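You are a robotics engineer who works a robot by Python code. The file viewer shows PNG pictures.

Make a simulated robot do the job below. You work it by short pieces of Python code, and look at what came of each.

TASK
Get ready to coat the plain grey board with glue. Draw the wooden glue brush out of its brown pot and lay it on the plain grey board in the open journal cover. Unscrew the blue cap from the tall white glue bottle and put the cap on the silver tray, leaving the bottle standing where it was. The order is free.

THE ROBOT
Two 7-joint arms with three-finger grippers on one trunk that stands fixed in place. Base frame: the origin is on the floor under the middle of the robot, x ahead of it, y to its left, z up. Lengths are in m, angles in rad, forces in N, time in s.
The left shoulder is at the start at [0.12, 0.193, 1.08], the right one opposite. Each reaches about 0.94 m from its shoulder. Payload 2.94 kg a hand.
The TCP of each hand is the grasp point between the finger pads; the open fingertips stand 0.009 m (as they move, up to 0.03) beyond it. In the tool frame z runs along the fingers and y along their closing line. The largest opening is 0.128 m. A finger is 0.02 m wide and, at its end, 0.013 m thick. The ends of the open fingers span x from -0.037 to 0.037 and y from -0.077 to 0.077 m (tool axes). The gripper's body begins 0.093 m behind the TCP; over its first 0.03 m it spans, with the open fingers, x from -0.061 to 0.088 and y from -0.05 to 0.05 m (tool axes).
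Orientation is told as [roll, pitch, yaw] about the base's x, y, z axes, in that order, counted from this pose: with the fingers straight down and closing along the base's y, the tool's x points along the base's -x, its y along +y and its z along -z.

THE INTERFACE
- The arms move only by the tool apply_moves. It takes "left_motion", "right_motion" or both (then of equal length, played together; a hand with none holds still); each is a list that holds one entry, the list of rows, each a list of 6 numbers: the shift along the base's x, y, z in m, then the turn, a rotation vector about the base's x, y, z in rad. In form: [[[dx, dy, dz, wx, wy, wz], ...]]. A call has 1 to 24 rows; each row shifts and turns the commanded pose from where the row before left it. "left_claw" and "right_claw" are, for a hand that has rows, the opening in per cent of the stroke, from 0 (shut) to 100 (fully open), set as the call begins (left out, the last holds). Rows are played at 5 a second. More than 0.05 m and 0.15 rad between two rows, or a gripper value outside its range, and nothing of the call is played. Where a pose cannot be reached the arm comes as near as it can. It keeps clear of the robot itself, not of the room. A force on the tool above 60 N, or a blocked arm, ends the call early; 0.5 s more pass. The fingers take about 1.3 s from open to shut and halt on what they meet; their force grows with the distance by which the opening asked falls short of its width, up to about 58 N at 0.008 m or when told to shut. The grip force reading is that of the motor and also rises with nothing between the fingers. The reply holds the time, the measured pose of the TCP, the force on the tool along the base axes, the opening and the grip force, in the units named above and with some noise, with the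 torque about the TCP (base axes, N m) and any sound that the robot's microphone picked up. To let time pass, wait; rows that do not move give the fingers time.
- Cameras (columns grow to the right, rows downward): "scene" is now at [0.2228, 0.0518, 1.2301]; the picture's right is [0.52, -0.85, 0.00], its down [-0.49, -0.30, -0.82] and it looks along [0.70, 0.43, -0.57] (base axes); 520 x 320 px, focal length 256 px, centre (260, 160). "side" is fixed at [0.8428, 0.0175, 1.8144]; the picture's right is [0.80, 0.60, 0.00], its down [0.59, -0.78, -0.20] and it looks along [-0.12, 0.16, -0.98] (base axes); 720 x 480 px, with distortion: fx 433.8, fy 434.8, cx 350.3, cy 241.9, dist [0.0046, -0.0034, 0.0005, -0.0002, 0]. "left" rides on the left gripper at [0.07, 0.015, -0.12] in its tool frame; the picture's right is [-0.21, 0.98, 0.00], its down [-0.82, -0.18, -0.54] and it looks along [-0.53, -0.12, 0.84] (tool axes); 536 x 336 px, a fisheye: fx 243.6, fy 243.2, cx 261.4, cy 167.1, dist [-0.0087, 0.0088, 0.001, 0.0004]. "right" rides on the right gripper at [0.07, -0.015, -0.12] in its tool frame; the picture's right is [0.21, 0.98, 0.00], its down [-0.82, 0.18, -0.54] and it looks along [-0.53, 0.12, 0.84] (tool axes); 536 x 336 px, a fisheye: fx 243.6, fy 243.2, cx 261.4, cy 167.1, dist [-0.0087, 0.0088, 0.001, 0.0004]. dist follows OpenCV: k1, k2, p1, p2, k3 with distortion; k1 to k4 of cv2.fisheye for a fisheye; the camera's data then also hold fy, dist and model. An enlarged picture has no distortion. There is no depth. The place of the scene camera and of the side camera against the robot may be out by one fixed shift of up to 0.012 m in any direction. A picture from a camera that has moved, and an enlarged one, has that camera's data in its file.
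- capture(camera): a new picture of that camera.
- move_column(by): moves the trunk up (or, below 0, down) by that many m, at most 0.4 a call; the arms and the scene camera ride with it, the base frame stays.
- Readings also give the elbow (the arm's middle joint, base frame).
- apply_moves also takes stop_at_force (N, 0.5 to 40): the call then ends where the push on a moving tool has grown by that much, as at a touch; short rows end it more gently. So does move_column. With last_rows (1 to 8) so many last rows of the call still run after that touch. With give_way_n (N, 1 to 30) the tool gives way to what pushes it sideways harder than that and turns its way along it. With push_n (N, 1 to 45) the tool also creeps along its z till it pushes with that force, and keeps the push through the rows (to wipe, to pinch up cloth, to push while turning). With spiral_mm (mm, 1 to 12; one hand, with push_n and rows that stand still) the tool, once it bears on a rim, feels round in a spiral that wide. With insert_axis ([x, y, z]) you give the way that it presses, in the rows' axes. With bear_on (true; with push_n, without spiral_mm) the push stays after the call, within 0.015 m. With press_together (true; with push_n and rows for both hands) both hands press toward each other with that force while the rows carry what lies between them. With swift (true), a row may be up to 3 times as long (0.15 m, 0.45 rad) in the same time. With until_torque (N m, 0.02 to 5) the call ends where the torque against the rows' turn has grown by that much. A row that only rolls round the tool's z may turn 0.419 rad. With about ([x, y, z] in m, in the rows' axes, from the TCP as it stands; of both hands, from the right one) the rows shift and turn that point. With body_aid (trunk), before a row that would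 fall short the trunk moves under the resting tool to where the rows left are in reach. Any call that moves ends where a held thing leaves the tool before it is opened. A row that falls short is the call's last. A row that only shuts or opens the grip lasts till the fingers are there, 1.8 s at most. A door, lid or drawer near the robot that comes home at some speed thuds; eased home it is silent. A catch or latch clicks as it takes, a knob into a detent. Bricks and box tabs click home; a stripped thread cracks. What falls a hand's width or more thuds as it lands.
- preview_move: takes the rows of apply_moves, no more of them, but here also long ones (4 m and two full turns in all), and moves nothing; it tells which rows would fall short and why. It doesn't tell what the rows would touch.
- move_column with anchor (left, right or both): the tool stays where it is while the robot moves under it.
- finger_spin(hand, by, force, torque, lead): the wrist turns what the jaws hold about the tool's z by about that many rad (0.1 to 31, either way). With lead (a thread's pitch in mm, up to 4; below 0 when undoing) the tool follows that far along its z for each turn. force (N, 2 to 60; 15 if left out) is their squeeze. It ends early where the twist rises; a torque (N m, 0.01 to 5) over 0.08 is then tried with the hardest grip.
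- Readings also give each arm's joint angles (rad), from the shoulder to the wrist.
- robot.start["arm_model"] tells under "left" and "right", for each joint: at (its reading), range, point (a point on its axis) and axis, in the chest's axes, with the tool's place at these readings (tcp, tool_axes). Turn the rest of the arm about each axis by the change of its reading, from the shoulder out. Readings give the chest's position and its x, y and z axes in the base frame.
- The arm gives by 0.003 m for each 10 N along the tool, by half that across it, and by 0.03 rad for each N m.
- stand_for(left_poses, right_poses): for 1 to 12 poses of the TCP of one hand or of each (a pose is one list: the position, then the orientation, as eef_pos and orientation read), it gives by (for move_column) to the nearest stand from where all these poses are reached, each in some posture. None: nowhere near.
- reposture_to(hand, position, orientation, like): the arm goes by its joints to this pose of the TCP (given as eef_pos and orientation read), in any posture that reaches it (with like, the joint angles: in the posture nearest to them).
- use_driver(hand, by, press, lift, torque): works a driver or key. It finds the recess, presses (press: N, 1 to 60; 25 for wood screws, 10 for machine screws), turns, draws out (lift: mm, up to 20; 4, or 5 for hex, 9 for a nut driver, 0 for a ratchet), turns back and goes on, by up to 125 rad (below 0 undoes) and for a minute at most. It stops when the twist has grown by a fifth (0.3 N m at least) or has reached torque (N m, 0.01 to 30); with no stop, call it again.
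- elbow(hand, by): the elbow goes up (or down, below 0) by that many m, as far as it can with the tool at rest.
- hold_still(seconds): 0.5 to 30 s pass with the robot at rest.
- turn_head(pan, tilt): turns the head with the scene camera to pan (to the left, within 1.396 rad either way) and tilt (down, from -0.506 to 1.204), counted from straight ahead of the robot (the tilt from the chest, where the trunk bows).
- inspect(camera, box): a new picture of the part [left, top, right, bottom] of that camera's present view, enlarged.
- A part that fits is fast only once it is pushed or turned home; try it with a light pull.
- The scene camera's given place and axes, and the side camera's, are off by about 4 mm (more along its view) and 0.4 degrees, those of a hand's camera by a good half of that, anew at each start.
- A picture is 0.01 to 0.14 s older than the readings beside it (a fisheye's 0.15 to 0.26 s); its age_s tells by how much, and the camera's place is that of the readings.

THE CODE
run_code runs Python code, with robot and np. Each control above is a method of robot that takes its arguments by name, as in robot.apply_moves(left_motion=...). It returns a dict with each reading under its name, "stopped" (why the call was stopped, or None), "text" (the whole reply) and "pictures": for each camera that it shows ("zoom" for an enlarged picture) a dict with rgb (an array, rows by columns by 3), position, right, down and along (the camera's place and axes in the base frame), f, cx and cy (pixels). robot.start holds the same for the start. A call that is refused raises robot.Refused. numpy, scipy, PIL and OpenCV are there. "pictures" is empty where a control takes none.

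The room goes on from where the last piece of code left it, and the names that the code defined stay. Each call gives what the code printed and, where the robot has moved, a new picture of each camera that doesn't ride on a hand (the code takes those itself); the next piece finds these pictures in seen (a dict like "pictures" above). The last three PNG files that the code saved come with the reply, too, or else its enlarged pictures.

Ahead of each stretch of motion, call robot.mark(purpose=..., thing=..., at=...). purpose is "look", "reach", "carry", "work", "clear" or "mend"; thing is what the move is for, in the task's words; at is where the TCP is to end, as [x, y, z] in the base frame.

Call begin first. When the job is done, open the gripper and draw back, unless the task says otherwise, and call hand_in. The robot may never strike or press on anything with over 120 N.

Request:
begin()

```text
The code runs in /workdir/runs/start0.
time_s: 0.0
left_eef_pos: [0.5083, 0.362, 1.0529]
left_orientation: [0.0, 0.002, 0.0]
left_contact_force: [-0.2, 0.5, 0.3]
left_wrist_torque: [0.03, 0.01, 0.05]
left_gripper_width: 0.1282
left_grip_force: 0.1
left_joint angles: [1.482, 1.693, -0.325, 1.841, 1.848, -2.011, 0.674]
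left_elbow: [0.2583, 0.5272, 1.1414]
right_eef_pos: [0.6485, -0.0813, 1.1152]
right_orientation: [0.001, 0.0, 0.001]
right_contact_force: [-0.2, 0.1, -1.0]
right_wrist_torque: [0.02, -0.01, -0.01]
right_gripper_width: 0.1281
right_grip_force: 0.0
right_joint angles: [2.356, 0.953, -1.07, 1.311, -1.395, 2.011, -2.18]
right_elbow: [0.4522, -0.3084, 1.2054]
trunk travel left (down, up): [-0.29, 0.257]
chest position: [0.0741, 0.0004, 1.0879]
chest axes: [[0.8188, 0.0, -0.5741], [0.0, 1.0, 0.0], [0.5741, 0.0, 0.8188]]
head pan, tilt: [0.552, 0.607]
at 0 s; pictures: scene, side
```

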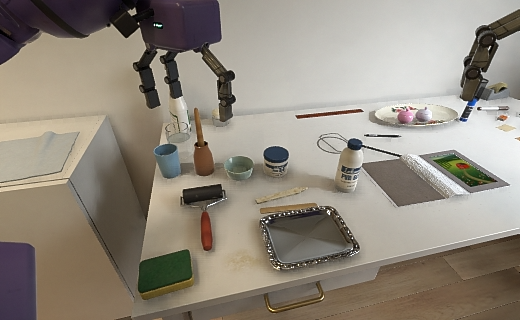

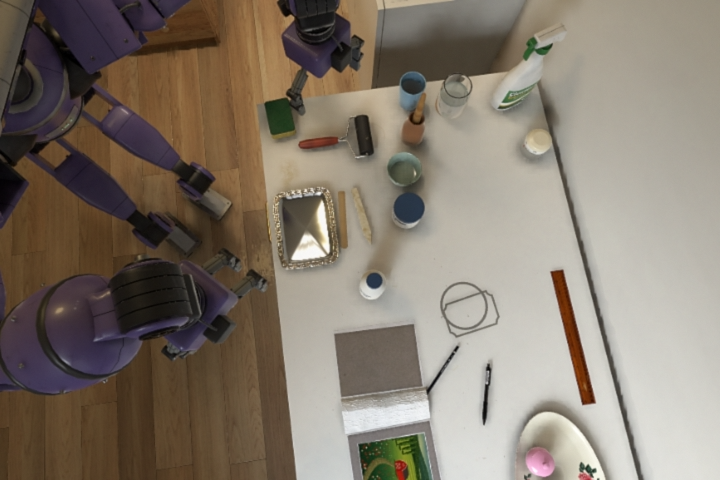

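```python
print(robot.start.keys())
print(robot.start['text'])
for k,v in robot.start['pictures'].items():
    print(k,{a:b for a,b in v.items() if a!='rgb'})
print(robot.start['arm_model'])
from PIL import Image
a=robot.inspect(camera='scene',box=[140,85,280,205])
b=robot.inspect(camera='scene',box=[300,115,420,215])
c=robot.inspect(camera='side',box=[360,60,480,180])
for r in (a,b,c):
    print(r['text']); print({a:b for a,b in r['pictures']['zoom'].items() if a!='rgb'}, r['pictures']['zoom']['rgb'].shape)
```

```text
dict_keys(['stopped', 'text', 'time_s', 'left_eef_pos', 'left_orientation', 'left_contact_force', 'left_wrist_torque', 'left_gripper_width', 'left_grip_force', 'left_joint angles', 'left_elbow', 'right_eef_pos', 'right_orientation', 'right_contact_force', 'right_wrist_torque', 'right_gripper_width', 'right_grip_force', 'right_joint angles', 'right_elbow', 'trunk travel left (down, up)', 'chest position', 'chest axes', 'head pan, tilt', 'pictures', 'arm_model'])
time_s: 0.0
left_eef_pos: [0.5083, 0.362, 1.0529]
left_orientation: [0.0, 0.002, 0.0]
left_contact_force: [-0.2, 0.5, 0.3]
left_wrist_torque: [0.03, 0.01, 0.05]
left_gripper_width: 0.1282
left_grip_force: 0.1
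left_joint angles: [1.482, 1.693, -0.325, 1.841, 1.848, -2.011, 0.674]
left_elbow: [0.2583, 0.5272, 1.1414]
right_eef_pos: [0.6485, -0.0813, 1.1152]
right_orientation: [0.001, 0.0, 0.001]
right_contact_force: [-0.2, 0.1, -1.0]
right_wrist_torque: [0.02, -0.01, -0.01]
right_gripper_width: 0.1281
right_grip_force: 0.0
right_joint angles: [2.356, 0.953, -1.07, 1.311, -1.395, 2.011, -2.18]
right_elbow: [0.4522, -0.3084, 1.2054]
trunk travel left (down, up): [-0.29, 0.257]
chest position: [0.0741, 0.0004, 1.0879]
chest axes: [[0.8188, 0.0, -0.5741], [0.0, 1.0, 0.0], [0.5741, 0.0, 0.8188]]
head pan, tilt: [0.552, 0.607]
scene {'position': array([0.2228, 0.0518, 1.2301]), 'right': array([ 0.5237, -0.8519,  0.    ]), 'down': array([-0.4858, -0.2986, -0.8215]), 'along': array([ 0.6998,  0.4302, -0.5702]), 'f': 255.5, 'cx': 260.0, 'cy': 160.0, 'age_s': 0.028}
right {'position': array([ 0.5776, -0.0959,  1.2348]), 'right': array([-2.136e-01,  9.769e-01,  8.000e-04]), 'down': array([0.8217, 0.1791, 0.5412]), 'along': array([ 0.5285,  0.1162, -0.841 ]), 'f': 243.6, 'cx': 261.4, 'cy': 167.1, 'fy': 243.2, 'dist': array([-0.0087,  0.0088,  0.001 ,  0.0004]), 'model': 'fisheye', 'age_s': 0.226}
left {'position': array([0.439 , 0.3774, 1.1731]), 'right': array([ 2.128e-01,  9.771e-01, -4.000e-04]), 'down': array([ 0.8213, -0.1787,  0.5418]), 'along': array([ 0.5293, -0.1155, -0.8405]), 'f': 243.6, 'cx': 261.4, 'cy': 167.1, 'fy': 243.2, 'dist': array([-0.0087,  0.0088,  0.001 ,  0.0004]), 'model': 'fisheye', 'age_s': 0.235}
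side {'position': array([0.8428, 0.0175, 1.8144]), 'right': array([0.8014, 0.5981, 0.    ]), 'down': array([ 0.5858, -0.7849, -0.202 ]), 'along': array([-0.1208,  0.1619, -0.9794]), 'f': 433.8, 'cx': 350.3, 'cy': 241.9, 'fy': 434.8, 'dist': array([ 0.0046, -0.0034,  0.0005, -0.0002,  0.    ]), 'model': 'radial', 'age_s': 0.06}
{'left': {'at': [1.48266, 1.69367, -0.32446, 1.84045, 1.84778, -2.0101, 0.6737], 'range': [[-1.15192, 2.96706], [-0.40143, 2.56563], [-2.56563, 2.56563], [0.03491, 2.51327], [-2.86234, 2.86234], [-2.00713, 2.00713], [-3.00197, 3.00197]], 'point': [[0.02, 0.1256, 0.0], [0.0415, 0.1928, 0.0188], [0.0607, 0.296, 0.0489], [0.1178, 0.5266, 0.1461], [0.1624, 0.4917, 0.2427], [0.2389, 0.3627, 0.4151], [0.2705, 0.3627, 0.37]], 'axis': [[0.0, -0.9553, -0.2955], [0.0881, -0.2944, 0.9516], [-0.1755, -0.945, -0.2761], [0.9012, -0.0414, -0.4313], [-0.3351, 0.5646, -0.7543], [-0.5107, -0.7816, -0.3581], [-0.5741, 0.0, 0.8188]], 'slides': [False, False, False, False, False, False, False], 'tcp': [0.3756, 0.3627, 0.2202], 'tool_axes': [[-0.8188, 0.0, -0.5741], [0.0, 1.0, 0.0], [0.5741, 0.0, -0.8188]]}, 'right': {'at': [2.35602, 0.9526, -1.06971, 1.31161, -1.39365, 2.00992, -2.18061], 'range': [[-1.15192, 2.96706], [-0.40143, 2.56563], [-2.56563, 2.56563], [0.03491, 2.51327], [-2.86234, 2.86234], [-2.00713, 2.00713], [-3.00197, 3.00197]], 'point': [[0.02, -0.1256, 0.0], [0.0353, -0.1877, 0.0352], [0.0966, -0.2329, 0.1134], [0.241, -0.311, 0.3108], [0.277, -0.2508, 0.398], [0.3181, -0.0812, 0.5456], [0.3497, -0.0812, 0.5006]], 'axis': [[0.0, -0.9553, 0.2955], [0.707, -0.209, -0.6757], [0.562, -0.4141, 0.7161], [-0.8263, -0.2423, 0.5084], [0.1799, 0.742, 0.6459], [-0.6709, 0.5727, -0.4711], [0.5747, 0.0, -0.8184]], 'slides': [False, False, False, False, False, False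, False], 'tcp': [0.4549, -0.0812, 0.3508], 'tool_axes': [[-0.8184, -0.0001, -0.5747], [-0.0001, 1.0, 0.0], [0.5747, 0.0, -0.8184]]}}
2.67 times; it has an f, cx and cy of its own
{'position': array([0.2228, 0.0518, 1.2301]), 'right': array([ 0.5237, -0.8519,  0.    ]), 'down': array([-0.4858, -0.2986, -0.8215]), 'along': array([ 0.6998,  0.4302, -0.5702]), 'f': 681.2, 'cx': 393.3, 'cy': 200.0, 'age_s': 0.028} (320, 520, 3)
3.20 times; it has an f, cx and cy of its own
{'position': array([0.2228, 0.0518, 1.2301]), 'right': array([ 0.5237, -0.8519,  0.    ]), 'down': array([-0.4858, -0.2986, -0.8215]), 'along': array([ 0.6998,  0.4302, -0.5702]), 'f': 817.5, 'cx': -60.0, 'cy': 144.0, 'age_s': 0.028} (320, 520, 3)
4.03 times; it has an f, cx and cy of its own
{'position': array([0.8428, 0.0175, 1.8144]), 'right': array([0.8014, 0.5981, 0.    ]), 'down': array([ 0.5858, -0.7849, -0.202 ]), 'along': array([-0.1208,  0.1619, -0.9794]), 'f': 1747.7, 'cx': 79.1, 'cy': 731.0, 'age_s': 0.06} (482, 720, 3)
at 0 s; pictures: 002_zoom.png, 003_zoom.png, 004_zoom.png
```

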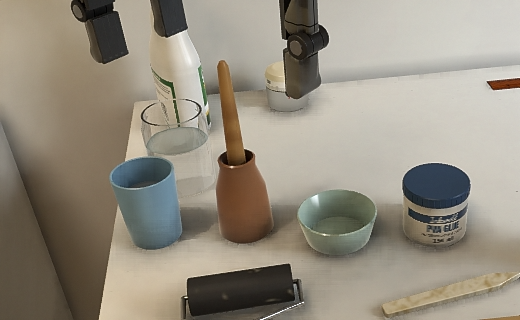

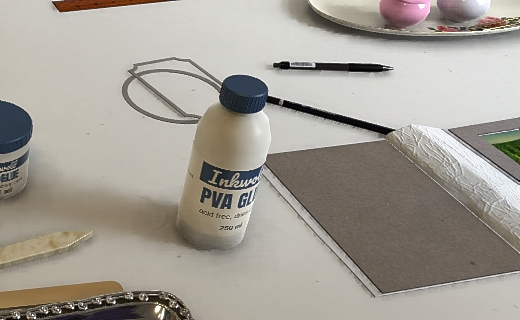

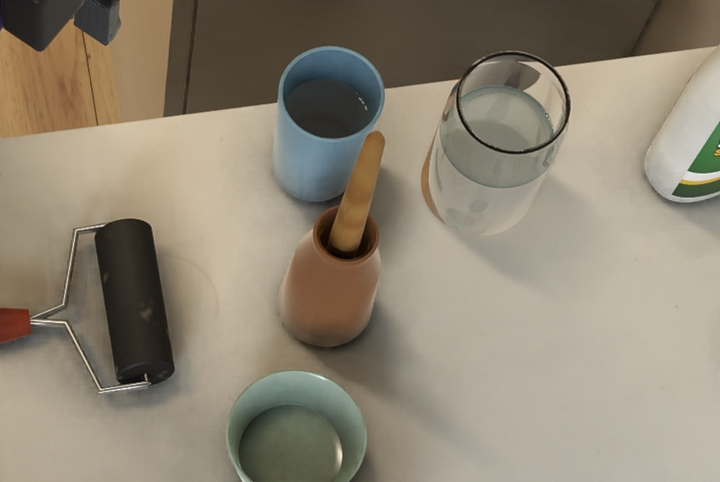

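```python
import cv2
from scipy.spatial.transform import Rotation as Rot
def ray(p,u,v):
    if 'dist' in p and p.get('model')=='fisheye':
        K=np.array([[p['f'],0,p['cx']],[0,p['fy'],p['cy']],[0,0,1]])
        x,y=cv2.fisheye.undistortPoints(np.array([[[u,v]]],float),K,np.array(p['dist'],float))[0,0]
    elif 'dist' in p:
        K=np.array([[p['f'],0,p['cx']],[0,p['fy'],p['cy']],[0,0,1]])
        x,y=cv2.undistortPoints(np.array([[[u,v]]],float),K,np.array(p['dist'],float))[0,0]
    else:
        x=(u-p['cx'])/p['f']; y=(v-p['cy'])/p.get('fy',p['f'])
    d=x*np.array(p['right'])+y*np.array(p['down'])+np.array(p['along'])
    return np.array(p['position']), d/np.linalg.norm(d)
def tri(*obs):
    A=np.zeros((3,3));b=np.zeros(3);rs=[]
    for p,u,v in obs:
        o,d=ray(p,u,v); M=np.eye(3)-np.outer(d,d);A+=M;b+=M@o;rs.append((o,M))
    X=np.linalg.solve(A,b)
    return X.round(4),[round(float(np.linalg.norm(M@(X-o))),4) for o,M in rs]
def onz(p,u,v,z):
    o,d=ray(p,u,v); return (o+d*(z-o[2])/d[2]).round(4)
def proj(p,X):
    X=np.atleast_2d(np.array(X,float))-np.array(p['position'])
    c=np.stack([X@np.array(p['right']),X@np.array(p['down']),X@np.array(p['along'])],1)
    K=np.array([[p['f'],0,p['cx']],[0,p.get('fy',p['f']),p['cy']],[0,0,1]])
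    if p.get('model')=='fisheye':
        return cv2.fisheye.projectPoints(c[None],np.zeros(3),np.zeros(3),K,np.array(p['dist'],float))[0][0]
    d=np.array(p['dist'],float) if 'dist' in p else np.zeros(5)
    return cv2.projectPoints(c,np.zeros(3),np.zeros(3),K,d)[0][:,0]
def save(p,name,s=1):
    im=Image.fromarray(p['rgb'] if isinstance(p,dict) else p)
    if s!=1: im=im.resize((int(im.width*s),int(im.height*s)),Image.LANCZOS)
    im.save(name)
def zoom(cam,box):
    return robot.inspect(camera=cam,box=box)['pictures']['zoom']
def cap(cam):
    return robot.capture(camera=cam)['pictures'][cam]
sA=a['pictures']['zoom'];sB=b['pictures']['zoom'];dA=c['pictures']['zoom']
S0=robot.start['pictures']['scene'];D0=robot.start['pictures']['side']
L0=cap('left');R0=cap('right')
save(L0,'l.png',2);save(R0,'r.png',2)
dB=zoom('side',[310,250,430,330]); save(dB,'db.png')
```

```text
at 0 s; pictures: l.png, r.png, db.png
```

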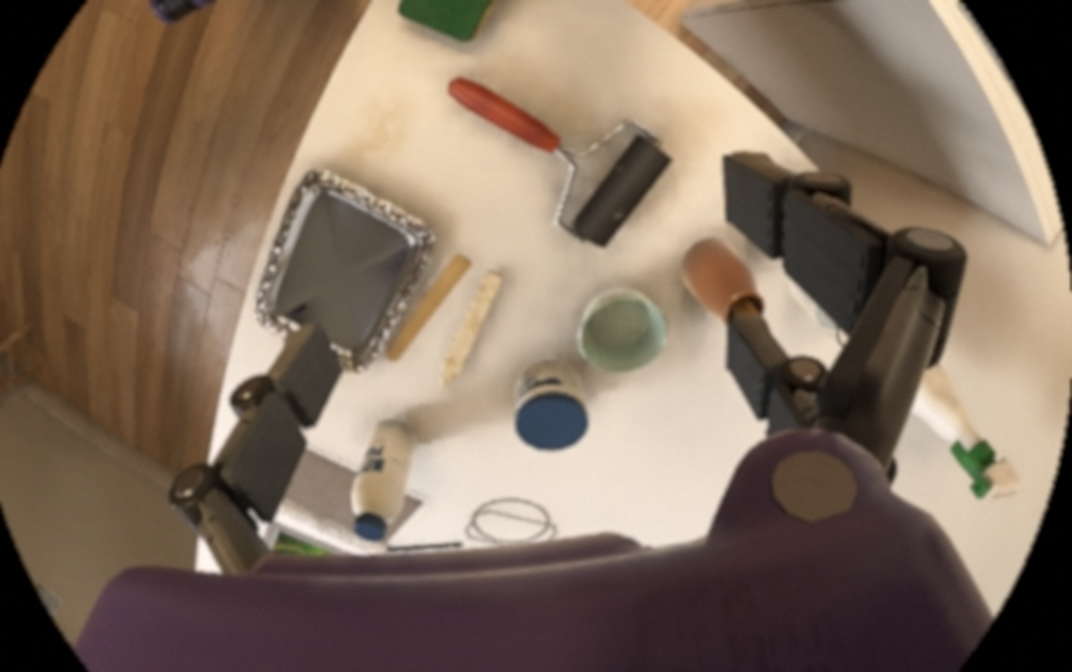

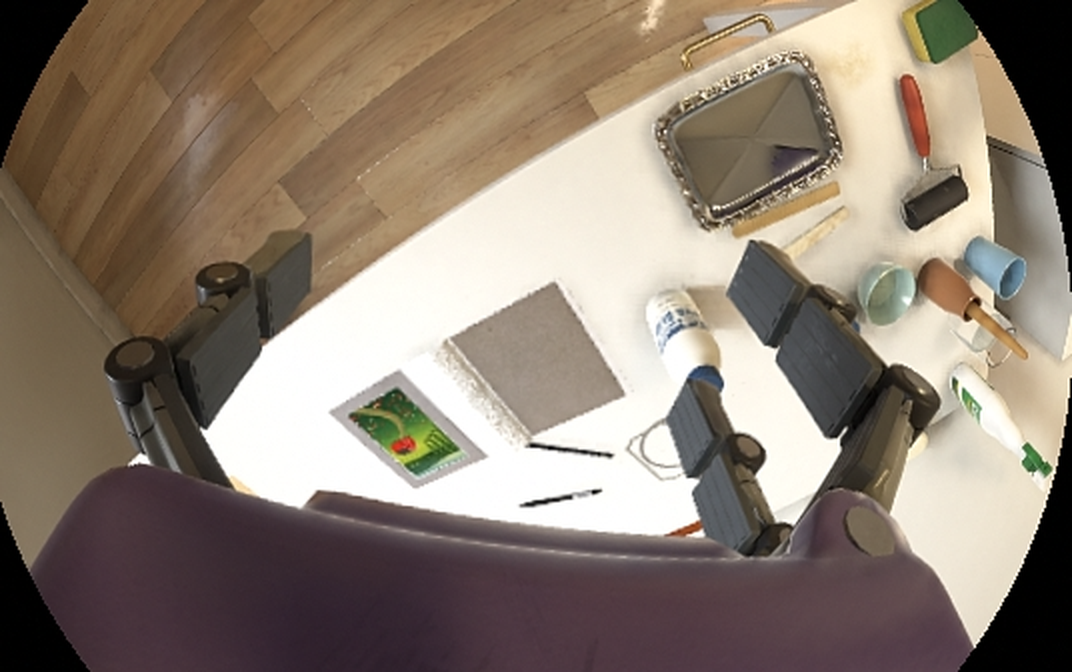

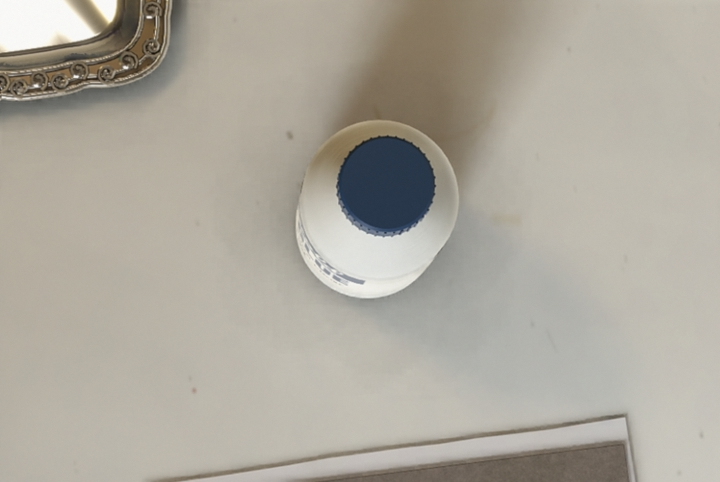

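```python
print('cap top',tri((sB,244.5,85),(dB,386.5,183)))
print('brush tip',tri((sA,222.5,61),(dA,376,133),(R0,1026/2,357/2)), tri((sA,222.5,61),(dA,376,133)))
print('pot mouth',tri((sA,236.5,159),(dA,346,234)))
dC=zoom('side',[300,310,480,430]); save(dC,'dc.png')
sC=zoom('scene',[350,135,480,215]); save(sC,'sc.png',2)
sD=zoom('scene',[305,135,395,195]); save(sD,'sd.png',2)
```

```text
cap top (array([0.8201, 0.1355, 0.9017]), [0.0027, 0.0027])
brush tip (array([0.6646, 0.5185, 0.959 ]), [0.0042, 0.0042, 0.006]) (array([0.6679, 0.5188, 0.9611]), [0.0024, 0.0024])
pot mouth (array([0.6684, 0.5198, 0.8484]), [0.0031, 0.0031])
at 0 s; pictures: dc.png, sc.png, sd.png
```

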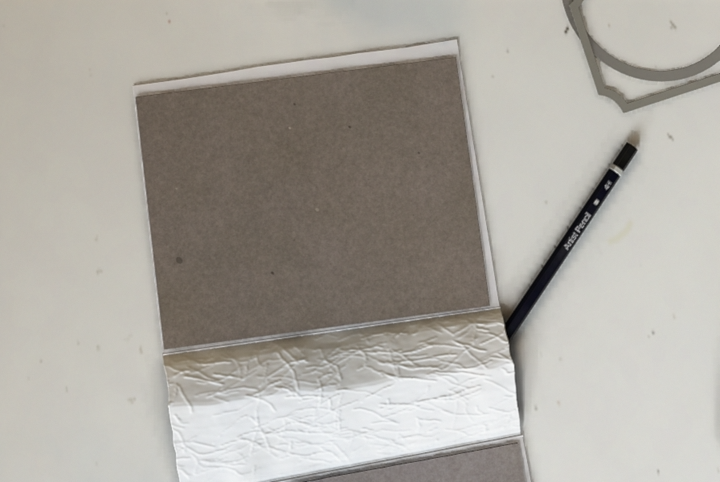

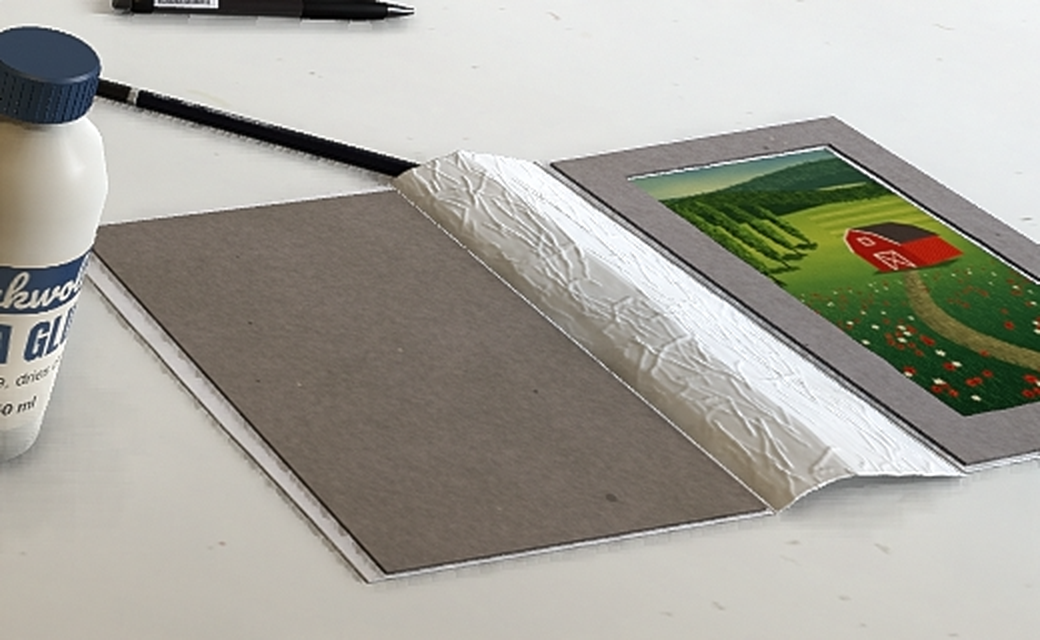

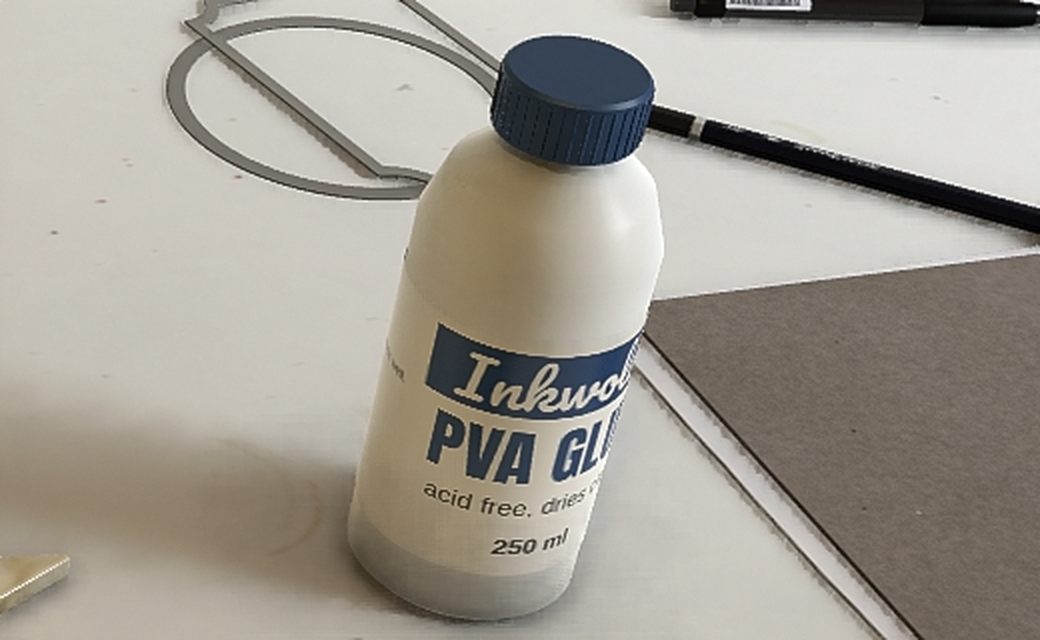

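```python
print('board near-left',tri((sC,386/2,573/2),(dC,137,97),(R0,556/2,283/2)))
print('board near-right',tri((sC,768/2,511/2),(dC,167,348),(R0,449/2,337/2)))
print('board far-left',tri((sC,95/2,228/2),(dC,455,54),(R0,624/2,396/2)))
rA=zoom('right',[200,125,380,265]); save(rA,'ra.png',2)
rB=zoom('right',[420,80,530,200]); save(rB,'rb.png',2)
lA=zoom('left',[150,170,310,290]); save(lA,'la.png',2)
```

```text
board near-left (array([ 0.8128, -0.0072,  0.7515]), [0.0038, 0.0035, 0.0049])
board near-right (array([ 0.9135, -0.1128,  0.7483]), [0.0048, 0.0025, 0.0064])
board far-left (array([0.951 , 0.1225, 0.756 ]), [0.004, 0.0028, 0.0057])
at 0 s; pictures: ra.png, rb.png, la.png
```

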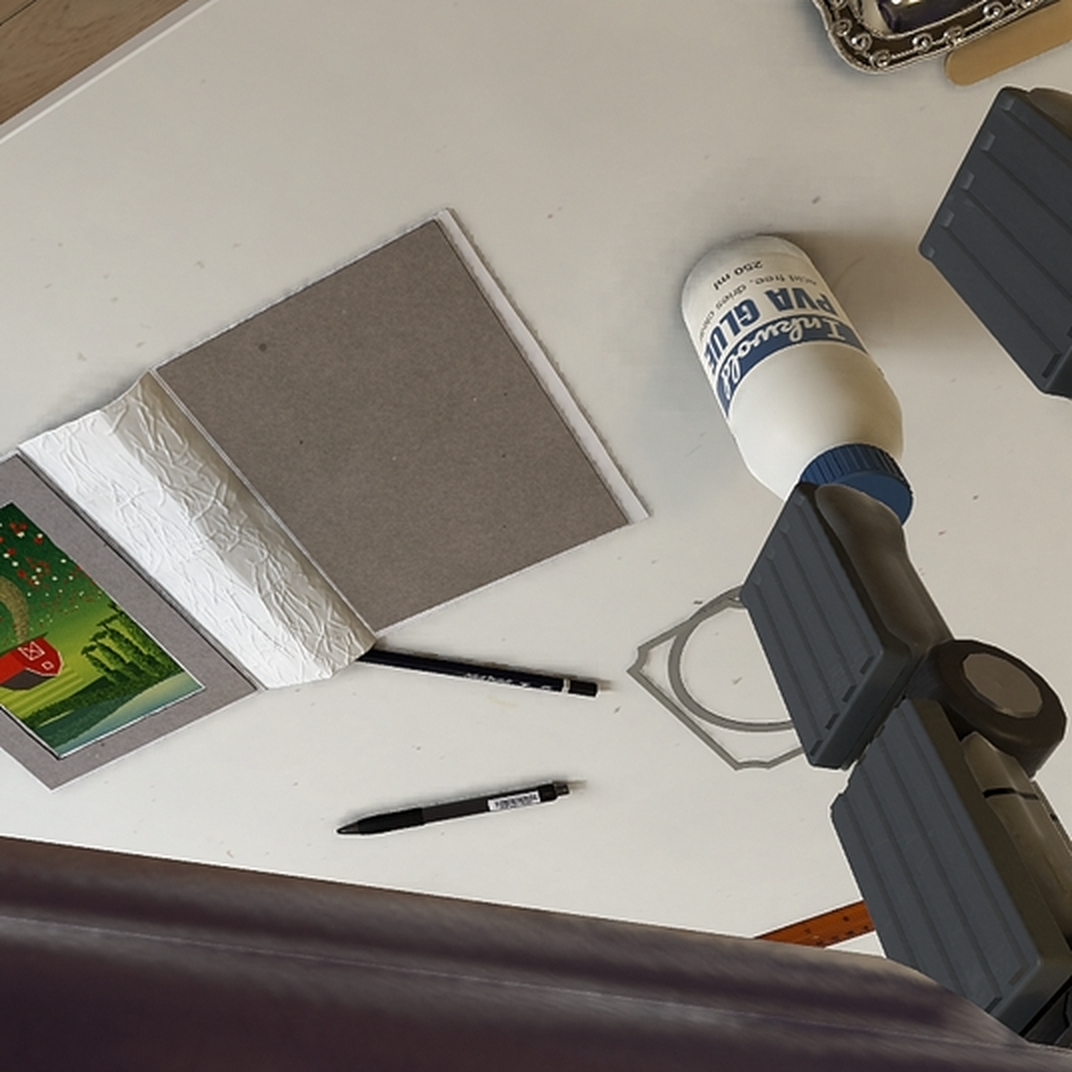

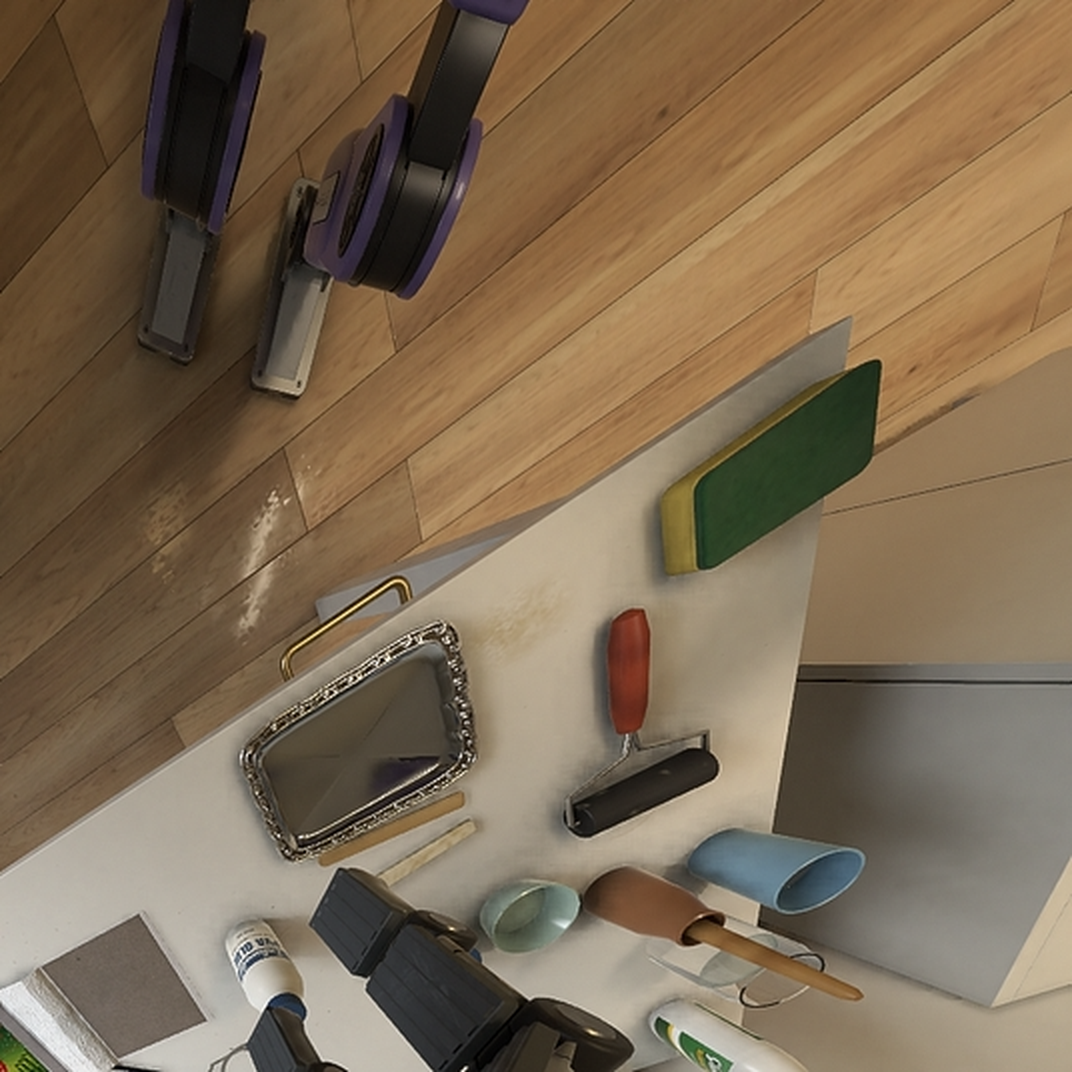

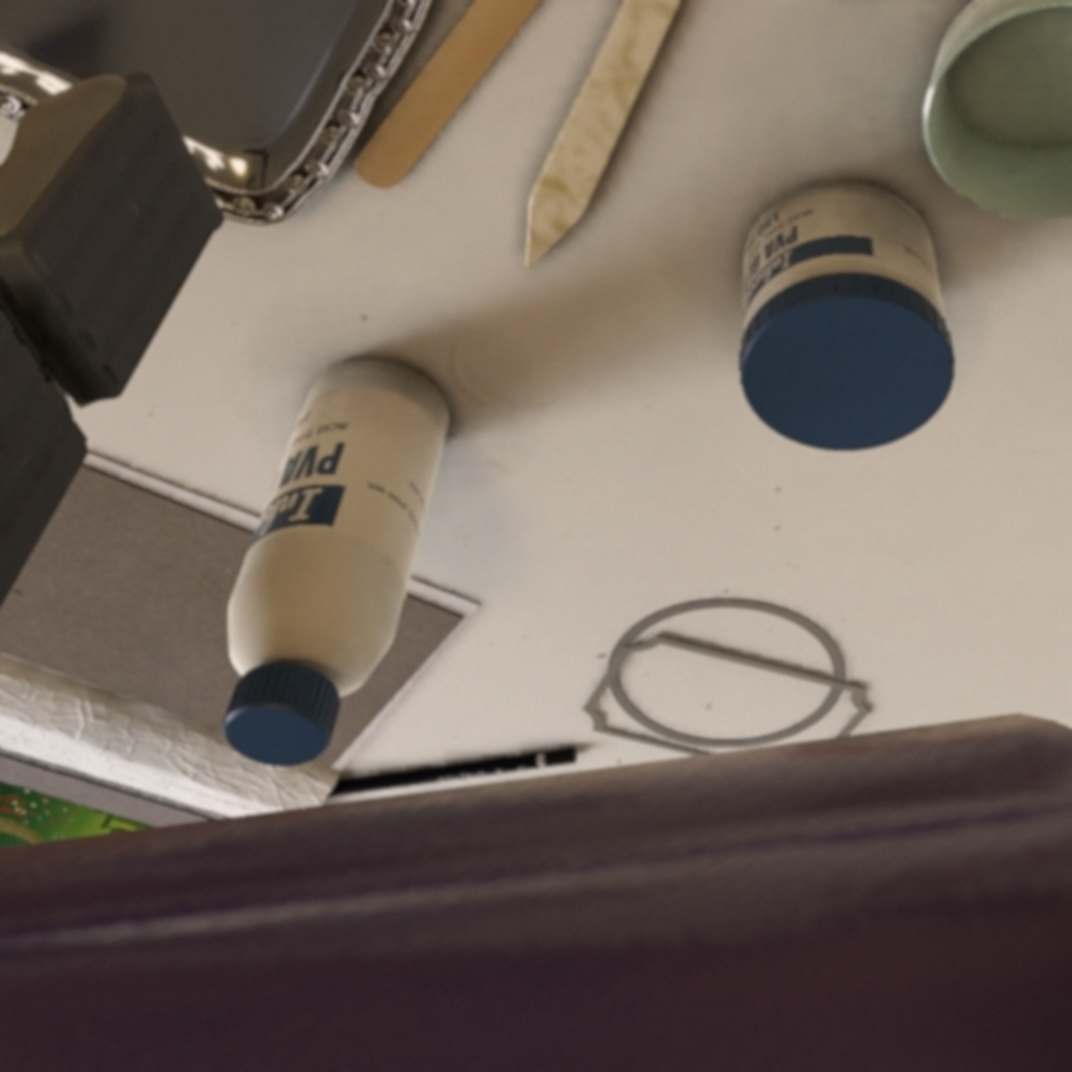

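```python
dD=zoom('side',[255,90,435,280]); save(dD,'dd.png',1.5)
sE=zoom('scene',[170,175,370,280]); save(sE,'se.png',2)
lB=zoom('left',[215,30,395,190]); save(lB,'lb.png',2)
```

```text
at 0 s; pictures: dd.png, se.png, lb.png
```

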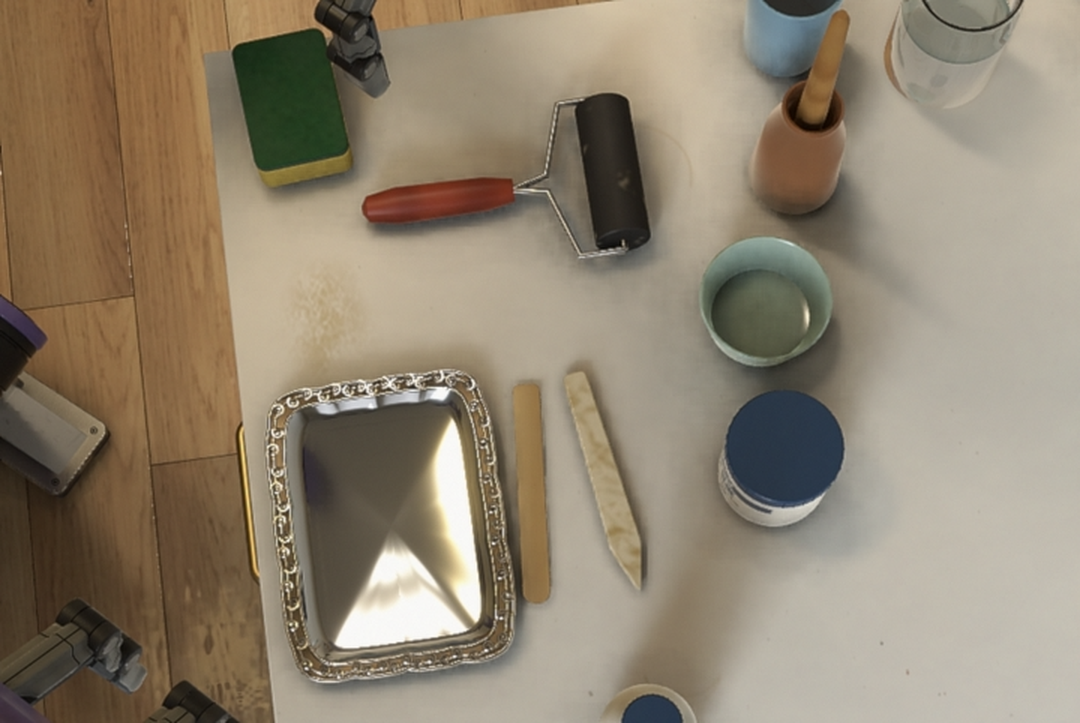

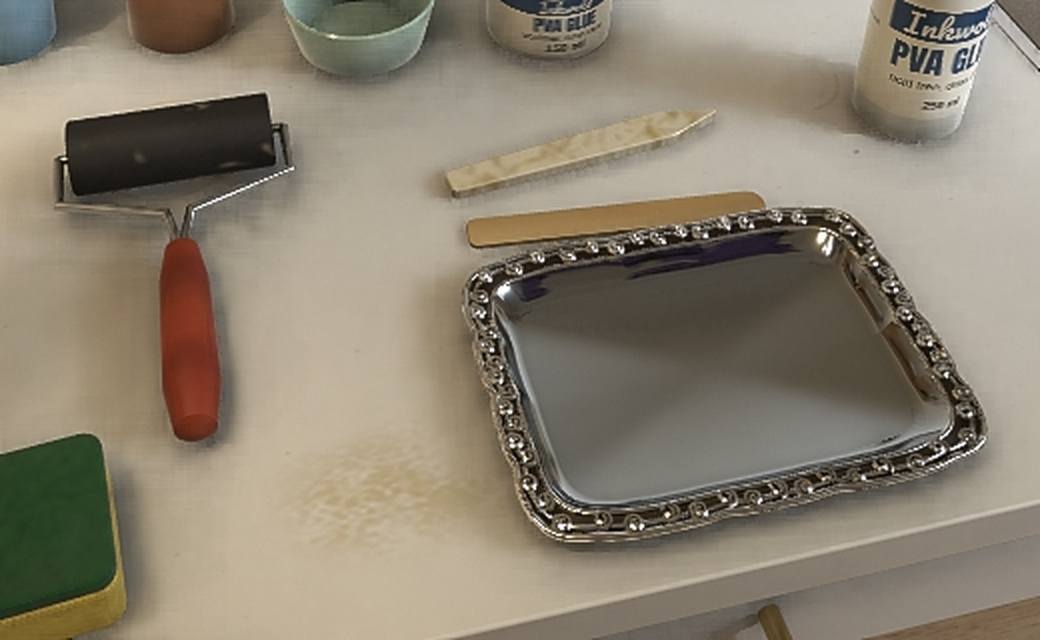

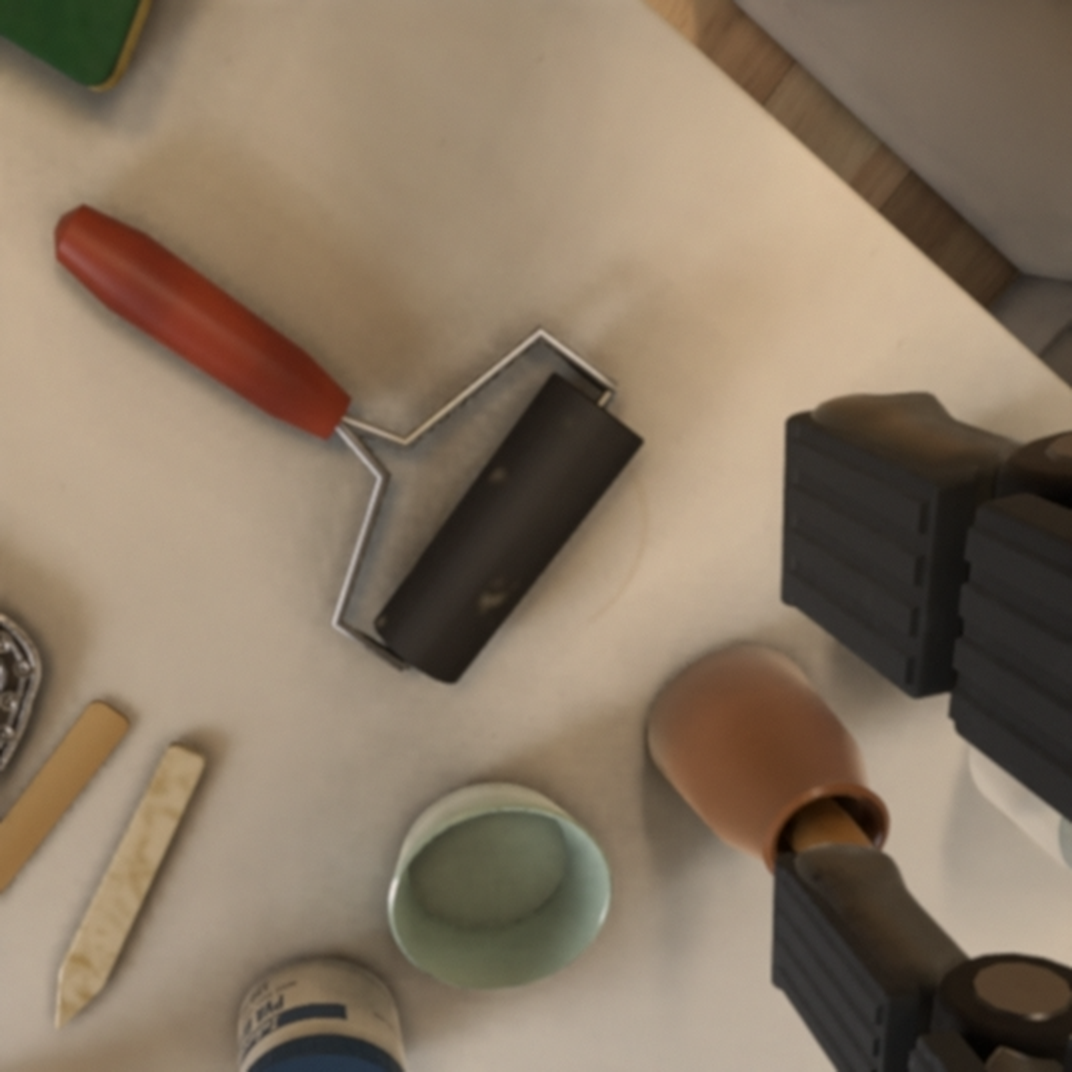

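```python
from scipy.optimize import least_squares
IM={'sA':(sA,1,0),'sB':(sB,1,0),'sC':(sC,2,0),'sD':(sD,2,0),'sE':(sE,2,0),'dA':(dA,1,1),'dB':(dB,1,1),'dC':(dC,1,1),'dD':(dD,1.5,1),'lA':(lA,2,2),'lB':(lB,2,2),'rA':(rA,2,3),'rB':(rB,2,3)}
PT={'bNL':[('sC',386,573),('dC',137,97),('rA',436,219)],
'bFL':[('dC',455,54),('rA',630,523),('lA',463,616)],
'cFL':[('dC',458,37),('rA',650,516),('lA',481,603),('dB',626,415)],
'spot':[('sC',611,497),('dC',179,260),('rA',263,347)],
'spot2':[('dC',272,272),('rA',301,442)],
'speck':[('dB',290,135),('rA',817,200),('lA',363,317),('sE',856,151)],
'cap':[('sD',577,72),('dB',386.5,183),('lA',278,734)],
'tip':[('sA',222.5,61),('dA',376,133),('rB',861,996)],
'pencil':[('dC',631,146),('rA',597,688),('lA',576,753)],
'pen':[('sC',414,11),('rA',336,831)],
'mouth':[('sA',236.5,159),('dA',346,234)],
'folder':[('lA',529,264),('sE',716,111),('dD',640,589),('lB',59,1025)],
'rw1':[('lB',541,331),('sE',56,205),('dD',556,103),('rB',708,732)],
'rw2':[('lB',336,623),('sE',294,168),('dD',581,257),('rB',567,798)],
'bNR':[('sC',768,511),('dC',167,348),('rA',158,368)],
'bFR':[('dC',490,305),('rA',374,632),('sC',395,189)],
}
names=list(PT)
def corr(p,c):
    q=dict(p);R=Rot.from_rotvec(c[3:6]).as_matrix()
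    q['position']=np.array(p['position'])+c[:3]
    for k in('right','down','along'): q[k]=R@np.array(p[k])
    return q
def px(n,u,v):
    s=IM[n][1]; return (u+.5)/s-.5,(v+.5)/s-.5
X0=np.array([tri(*[(IM[n][0],*px(n,u,v)) for n,u,v in PT[k]])[0] for k in names])
def unpack(x):
    C=x[3:27].reshape(4,6).copy();C[0,:3]+=x[:3];C[1,:3]+=x[:3]
    return C,x[27:].reshape(-1,3)
def res(x):
    C,X=unpack(x);r=[]
    for i,k in enumerate(names):
        for n,u,v in PT[k]:
            p,s,ci=IM[n]; r+=list((proj(corr(p,C[ci]),X[i])[0]-px(n,u,v))/1.0)
    c=x[3:27].reshape(4,6)
    r+=list(x[:3]/0.006)
    for i,s in enumerate([1,1,.55,.55]): r+=list(c[i,:3]/(0.003*s))+list(c[i,3:]/(0.005*s))
    return np.array(r)
sol=least_squares(res,np.r_[np.zeros(27),X0.ravel()],loss='soft_l1',x_scale=0.003)
C,X=unpack(sol.x);np.set_printoptions(precision=4,suppress=True,linewidth=150)
print(C, np.sqrt(np.mean(sol.fun**2)), np.abs(sol.fun).max())
P=dict(zip(names,X))
for k in names: print(k,P[k])
def cz(n,u,v,z): return onz(corr(IM[n][0],C[IM[n][2]]),*px(n,u,v),z)
def ct(*o): return tri(*[(corr(IM[n][0],C[IM[n][2]]),*px(n,u,v)) for n,u,v in o])
```

```text
[[-0.005  -0.0031 -0.0022 -0.0033  0.0004  0.0002]
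 [-0.0055 -0.0001 -0.0017  0.0007  0.0026  0.0005]
 [-0.0009 -0.0001 -0.0003  0.001   0.001  -0.0018]
 [ 0.0014  0.0002  0.0004  0.0007 -0.0014 -0.0006]] 0.43802926219684857 2.138948438268926
bNL [ 0.807  -0.0088  0.7535]
bFL [0.9444 0.1248 0.7562]
cFL [0.9403 0.1341 0.7535]
spot [ 0.8833 -0.0681  0.7551]
spot2 [ 0.9307 -0.0414  0.7561]
speck [0.7649 0.1443 0.7527]
cap [0.8125 0.1333 0.9004]
tip [0.661  0.5174 0.9587]
pencil [1.0586 0.1441 0.7558]
pen [1.2038 0.0332 0.7568]
mouth [0.6614 0.5177 0.8463]
folder [0.7497 0.2181 0.7571]
rw1 [0.505  0.4545 0.7715]
rw2 [0.585  0.3751 0.7699]
bNR [ 0.907  -0.1126  0.7521]
bFR [1.0433 0.0197 0.755 ]
at 0 s; pictures: none, as the robot has not moved
```

```python
sF=zoom('scene',[170,103,230,180]); save(sF,'sf.png',2); IM['sF']=(sF,2,0)
dE=zoom('side',[380,80,460,150]); save(dE,'de.png',1.5); IM['dE']=(dE,1.5,1)
rC=zoom('right',[460,128,516,182]); save(rC,'rc.png',2); IM['rC']=(rC,2,3)
print('tray centre',cz('dD',393,527,0.755), [cz('dD',u,v,0.765) for u,v in[(268,395),(478,366),(516,655),(300,685)]])
print('blue cup rim',ct(('sA',141,173),('dA',331,92)))
print('glass rim',ct(('sA',171,113),('dA',513,102)))
print('bowl rim',ct(('sA',337,212),('dD',765,300)))
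print('jar top',ct(('sA',437,181),('dD',785,445)))
R0m=np.diag([-1.,1,-1])
def ori2R(o): return Rot.from_euler('xyz',o).as_matrix()@R0m
def R2ori(R): return Rot.from_matrix(R@R0m.T).as_euler('xyz')
for pose in ([0.8125,0.133,0.893,0,0,0],[0.8125,0.133,0.95,0,0,0],[0.88,0,0.77,0,0,0],[0.925,0,0.77,0,0,0],[0.88,0,0.77,0,-0.3,0],[0.88,0,0.77,0,-0.6,0]):
    print(pose, robot.stand_for(left_poses=[pose])['text'], '|', robot.stand_for(right_poses=[pose])['text'])
```

```text
tray centre [0.5952 0.1548 0.755 ] [array([0.4759, 0.1749, 0.765 ]), array([0.5751, 0.274 , 0.765 ]), array([0.7125, 0.1342, 0.765 ]), array([0.6137, 0.0363, 0.765 ])]
blue cup rim (array([0.5976, 0.5954, 0.8369]), [0.0002, 0.0002])
glass rim (array([0.6934, 0.6479, 0.851 ]), [0.0005, 0.0005])
bowl rim (array([0.7037, 0.4179, 0.7878]), [0.0009, 0.0009])
jar top (array([0.7735, 0.3336, 0.8195]), [0.0004, 0.0004])
[0.8125, 0.133, 0.893, 0, 0, 0] by: None | by: None
[0.8125, 0.133, 0.95, 0, 0, 0] by: None | by: None
[0.88, 0, 0.77, 0, 0, 0] by: None | by: None
[0.925, 0, 0.77, 0, 0, 0] by: None | by: None
[0.88, 0, 0.77, 0, -0.3, 0] by: None | by: -0.2
[0.88, 0, 0.77, 0, -0.6, 0] by: None | by: -0.2
at 0 s; pictures: scene, side, sf.png, de.png, rc.png
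```

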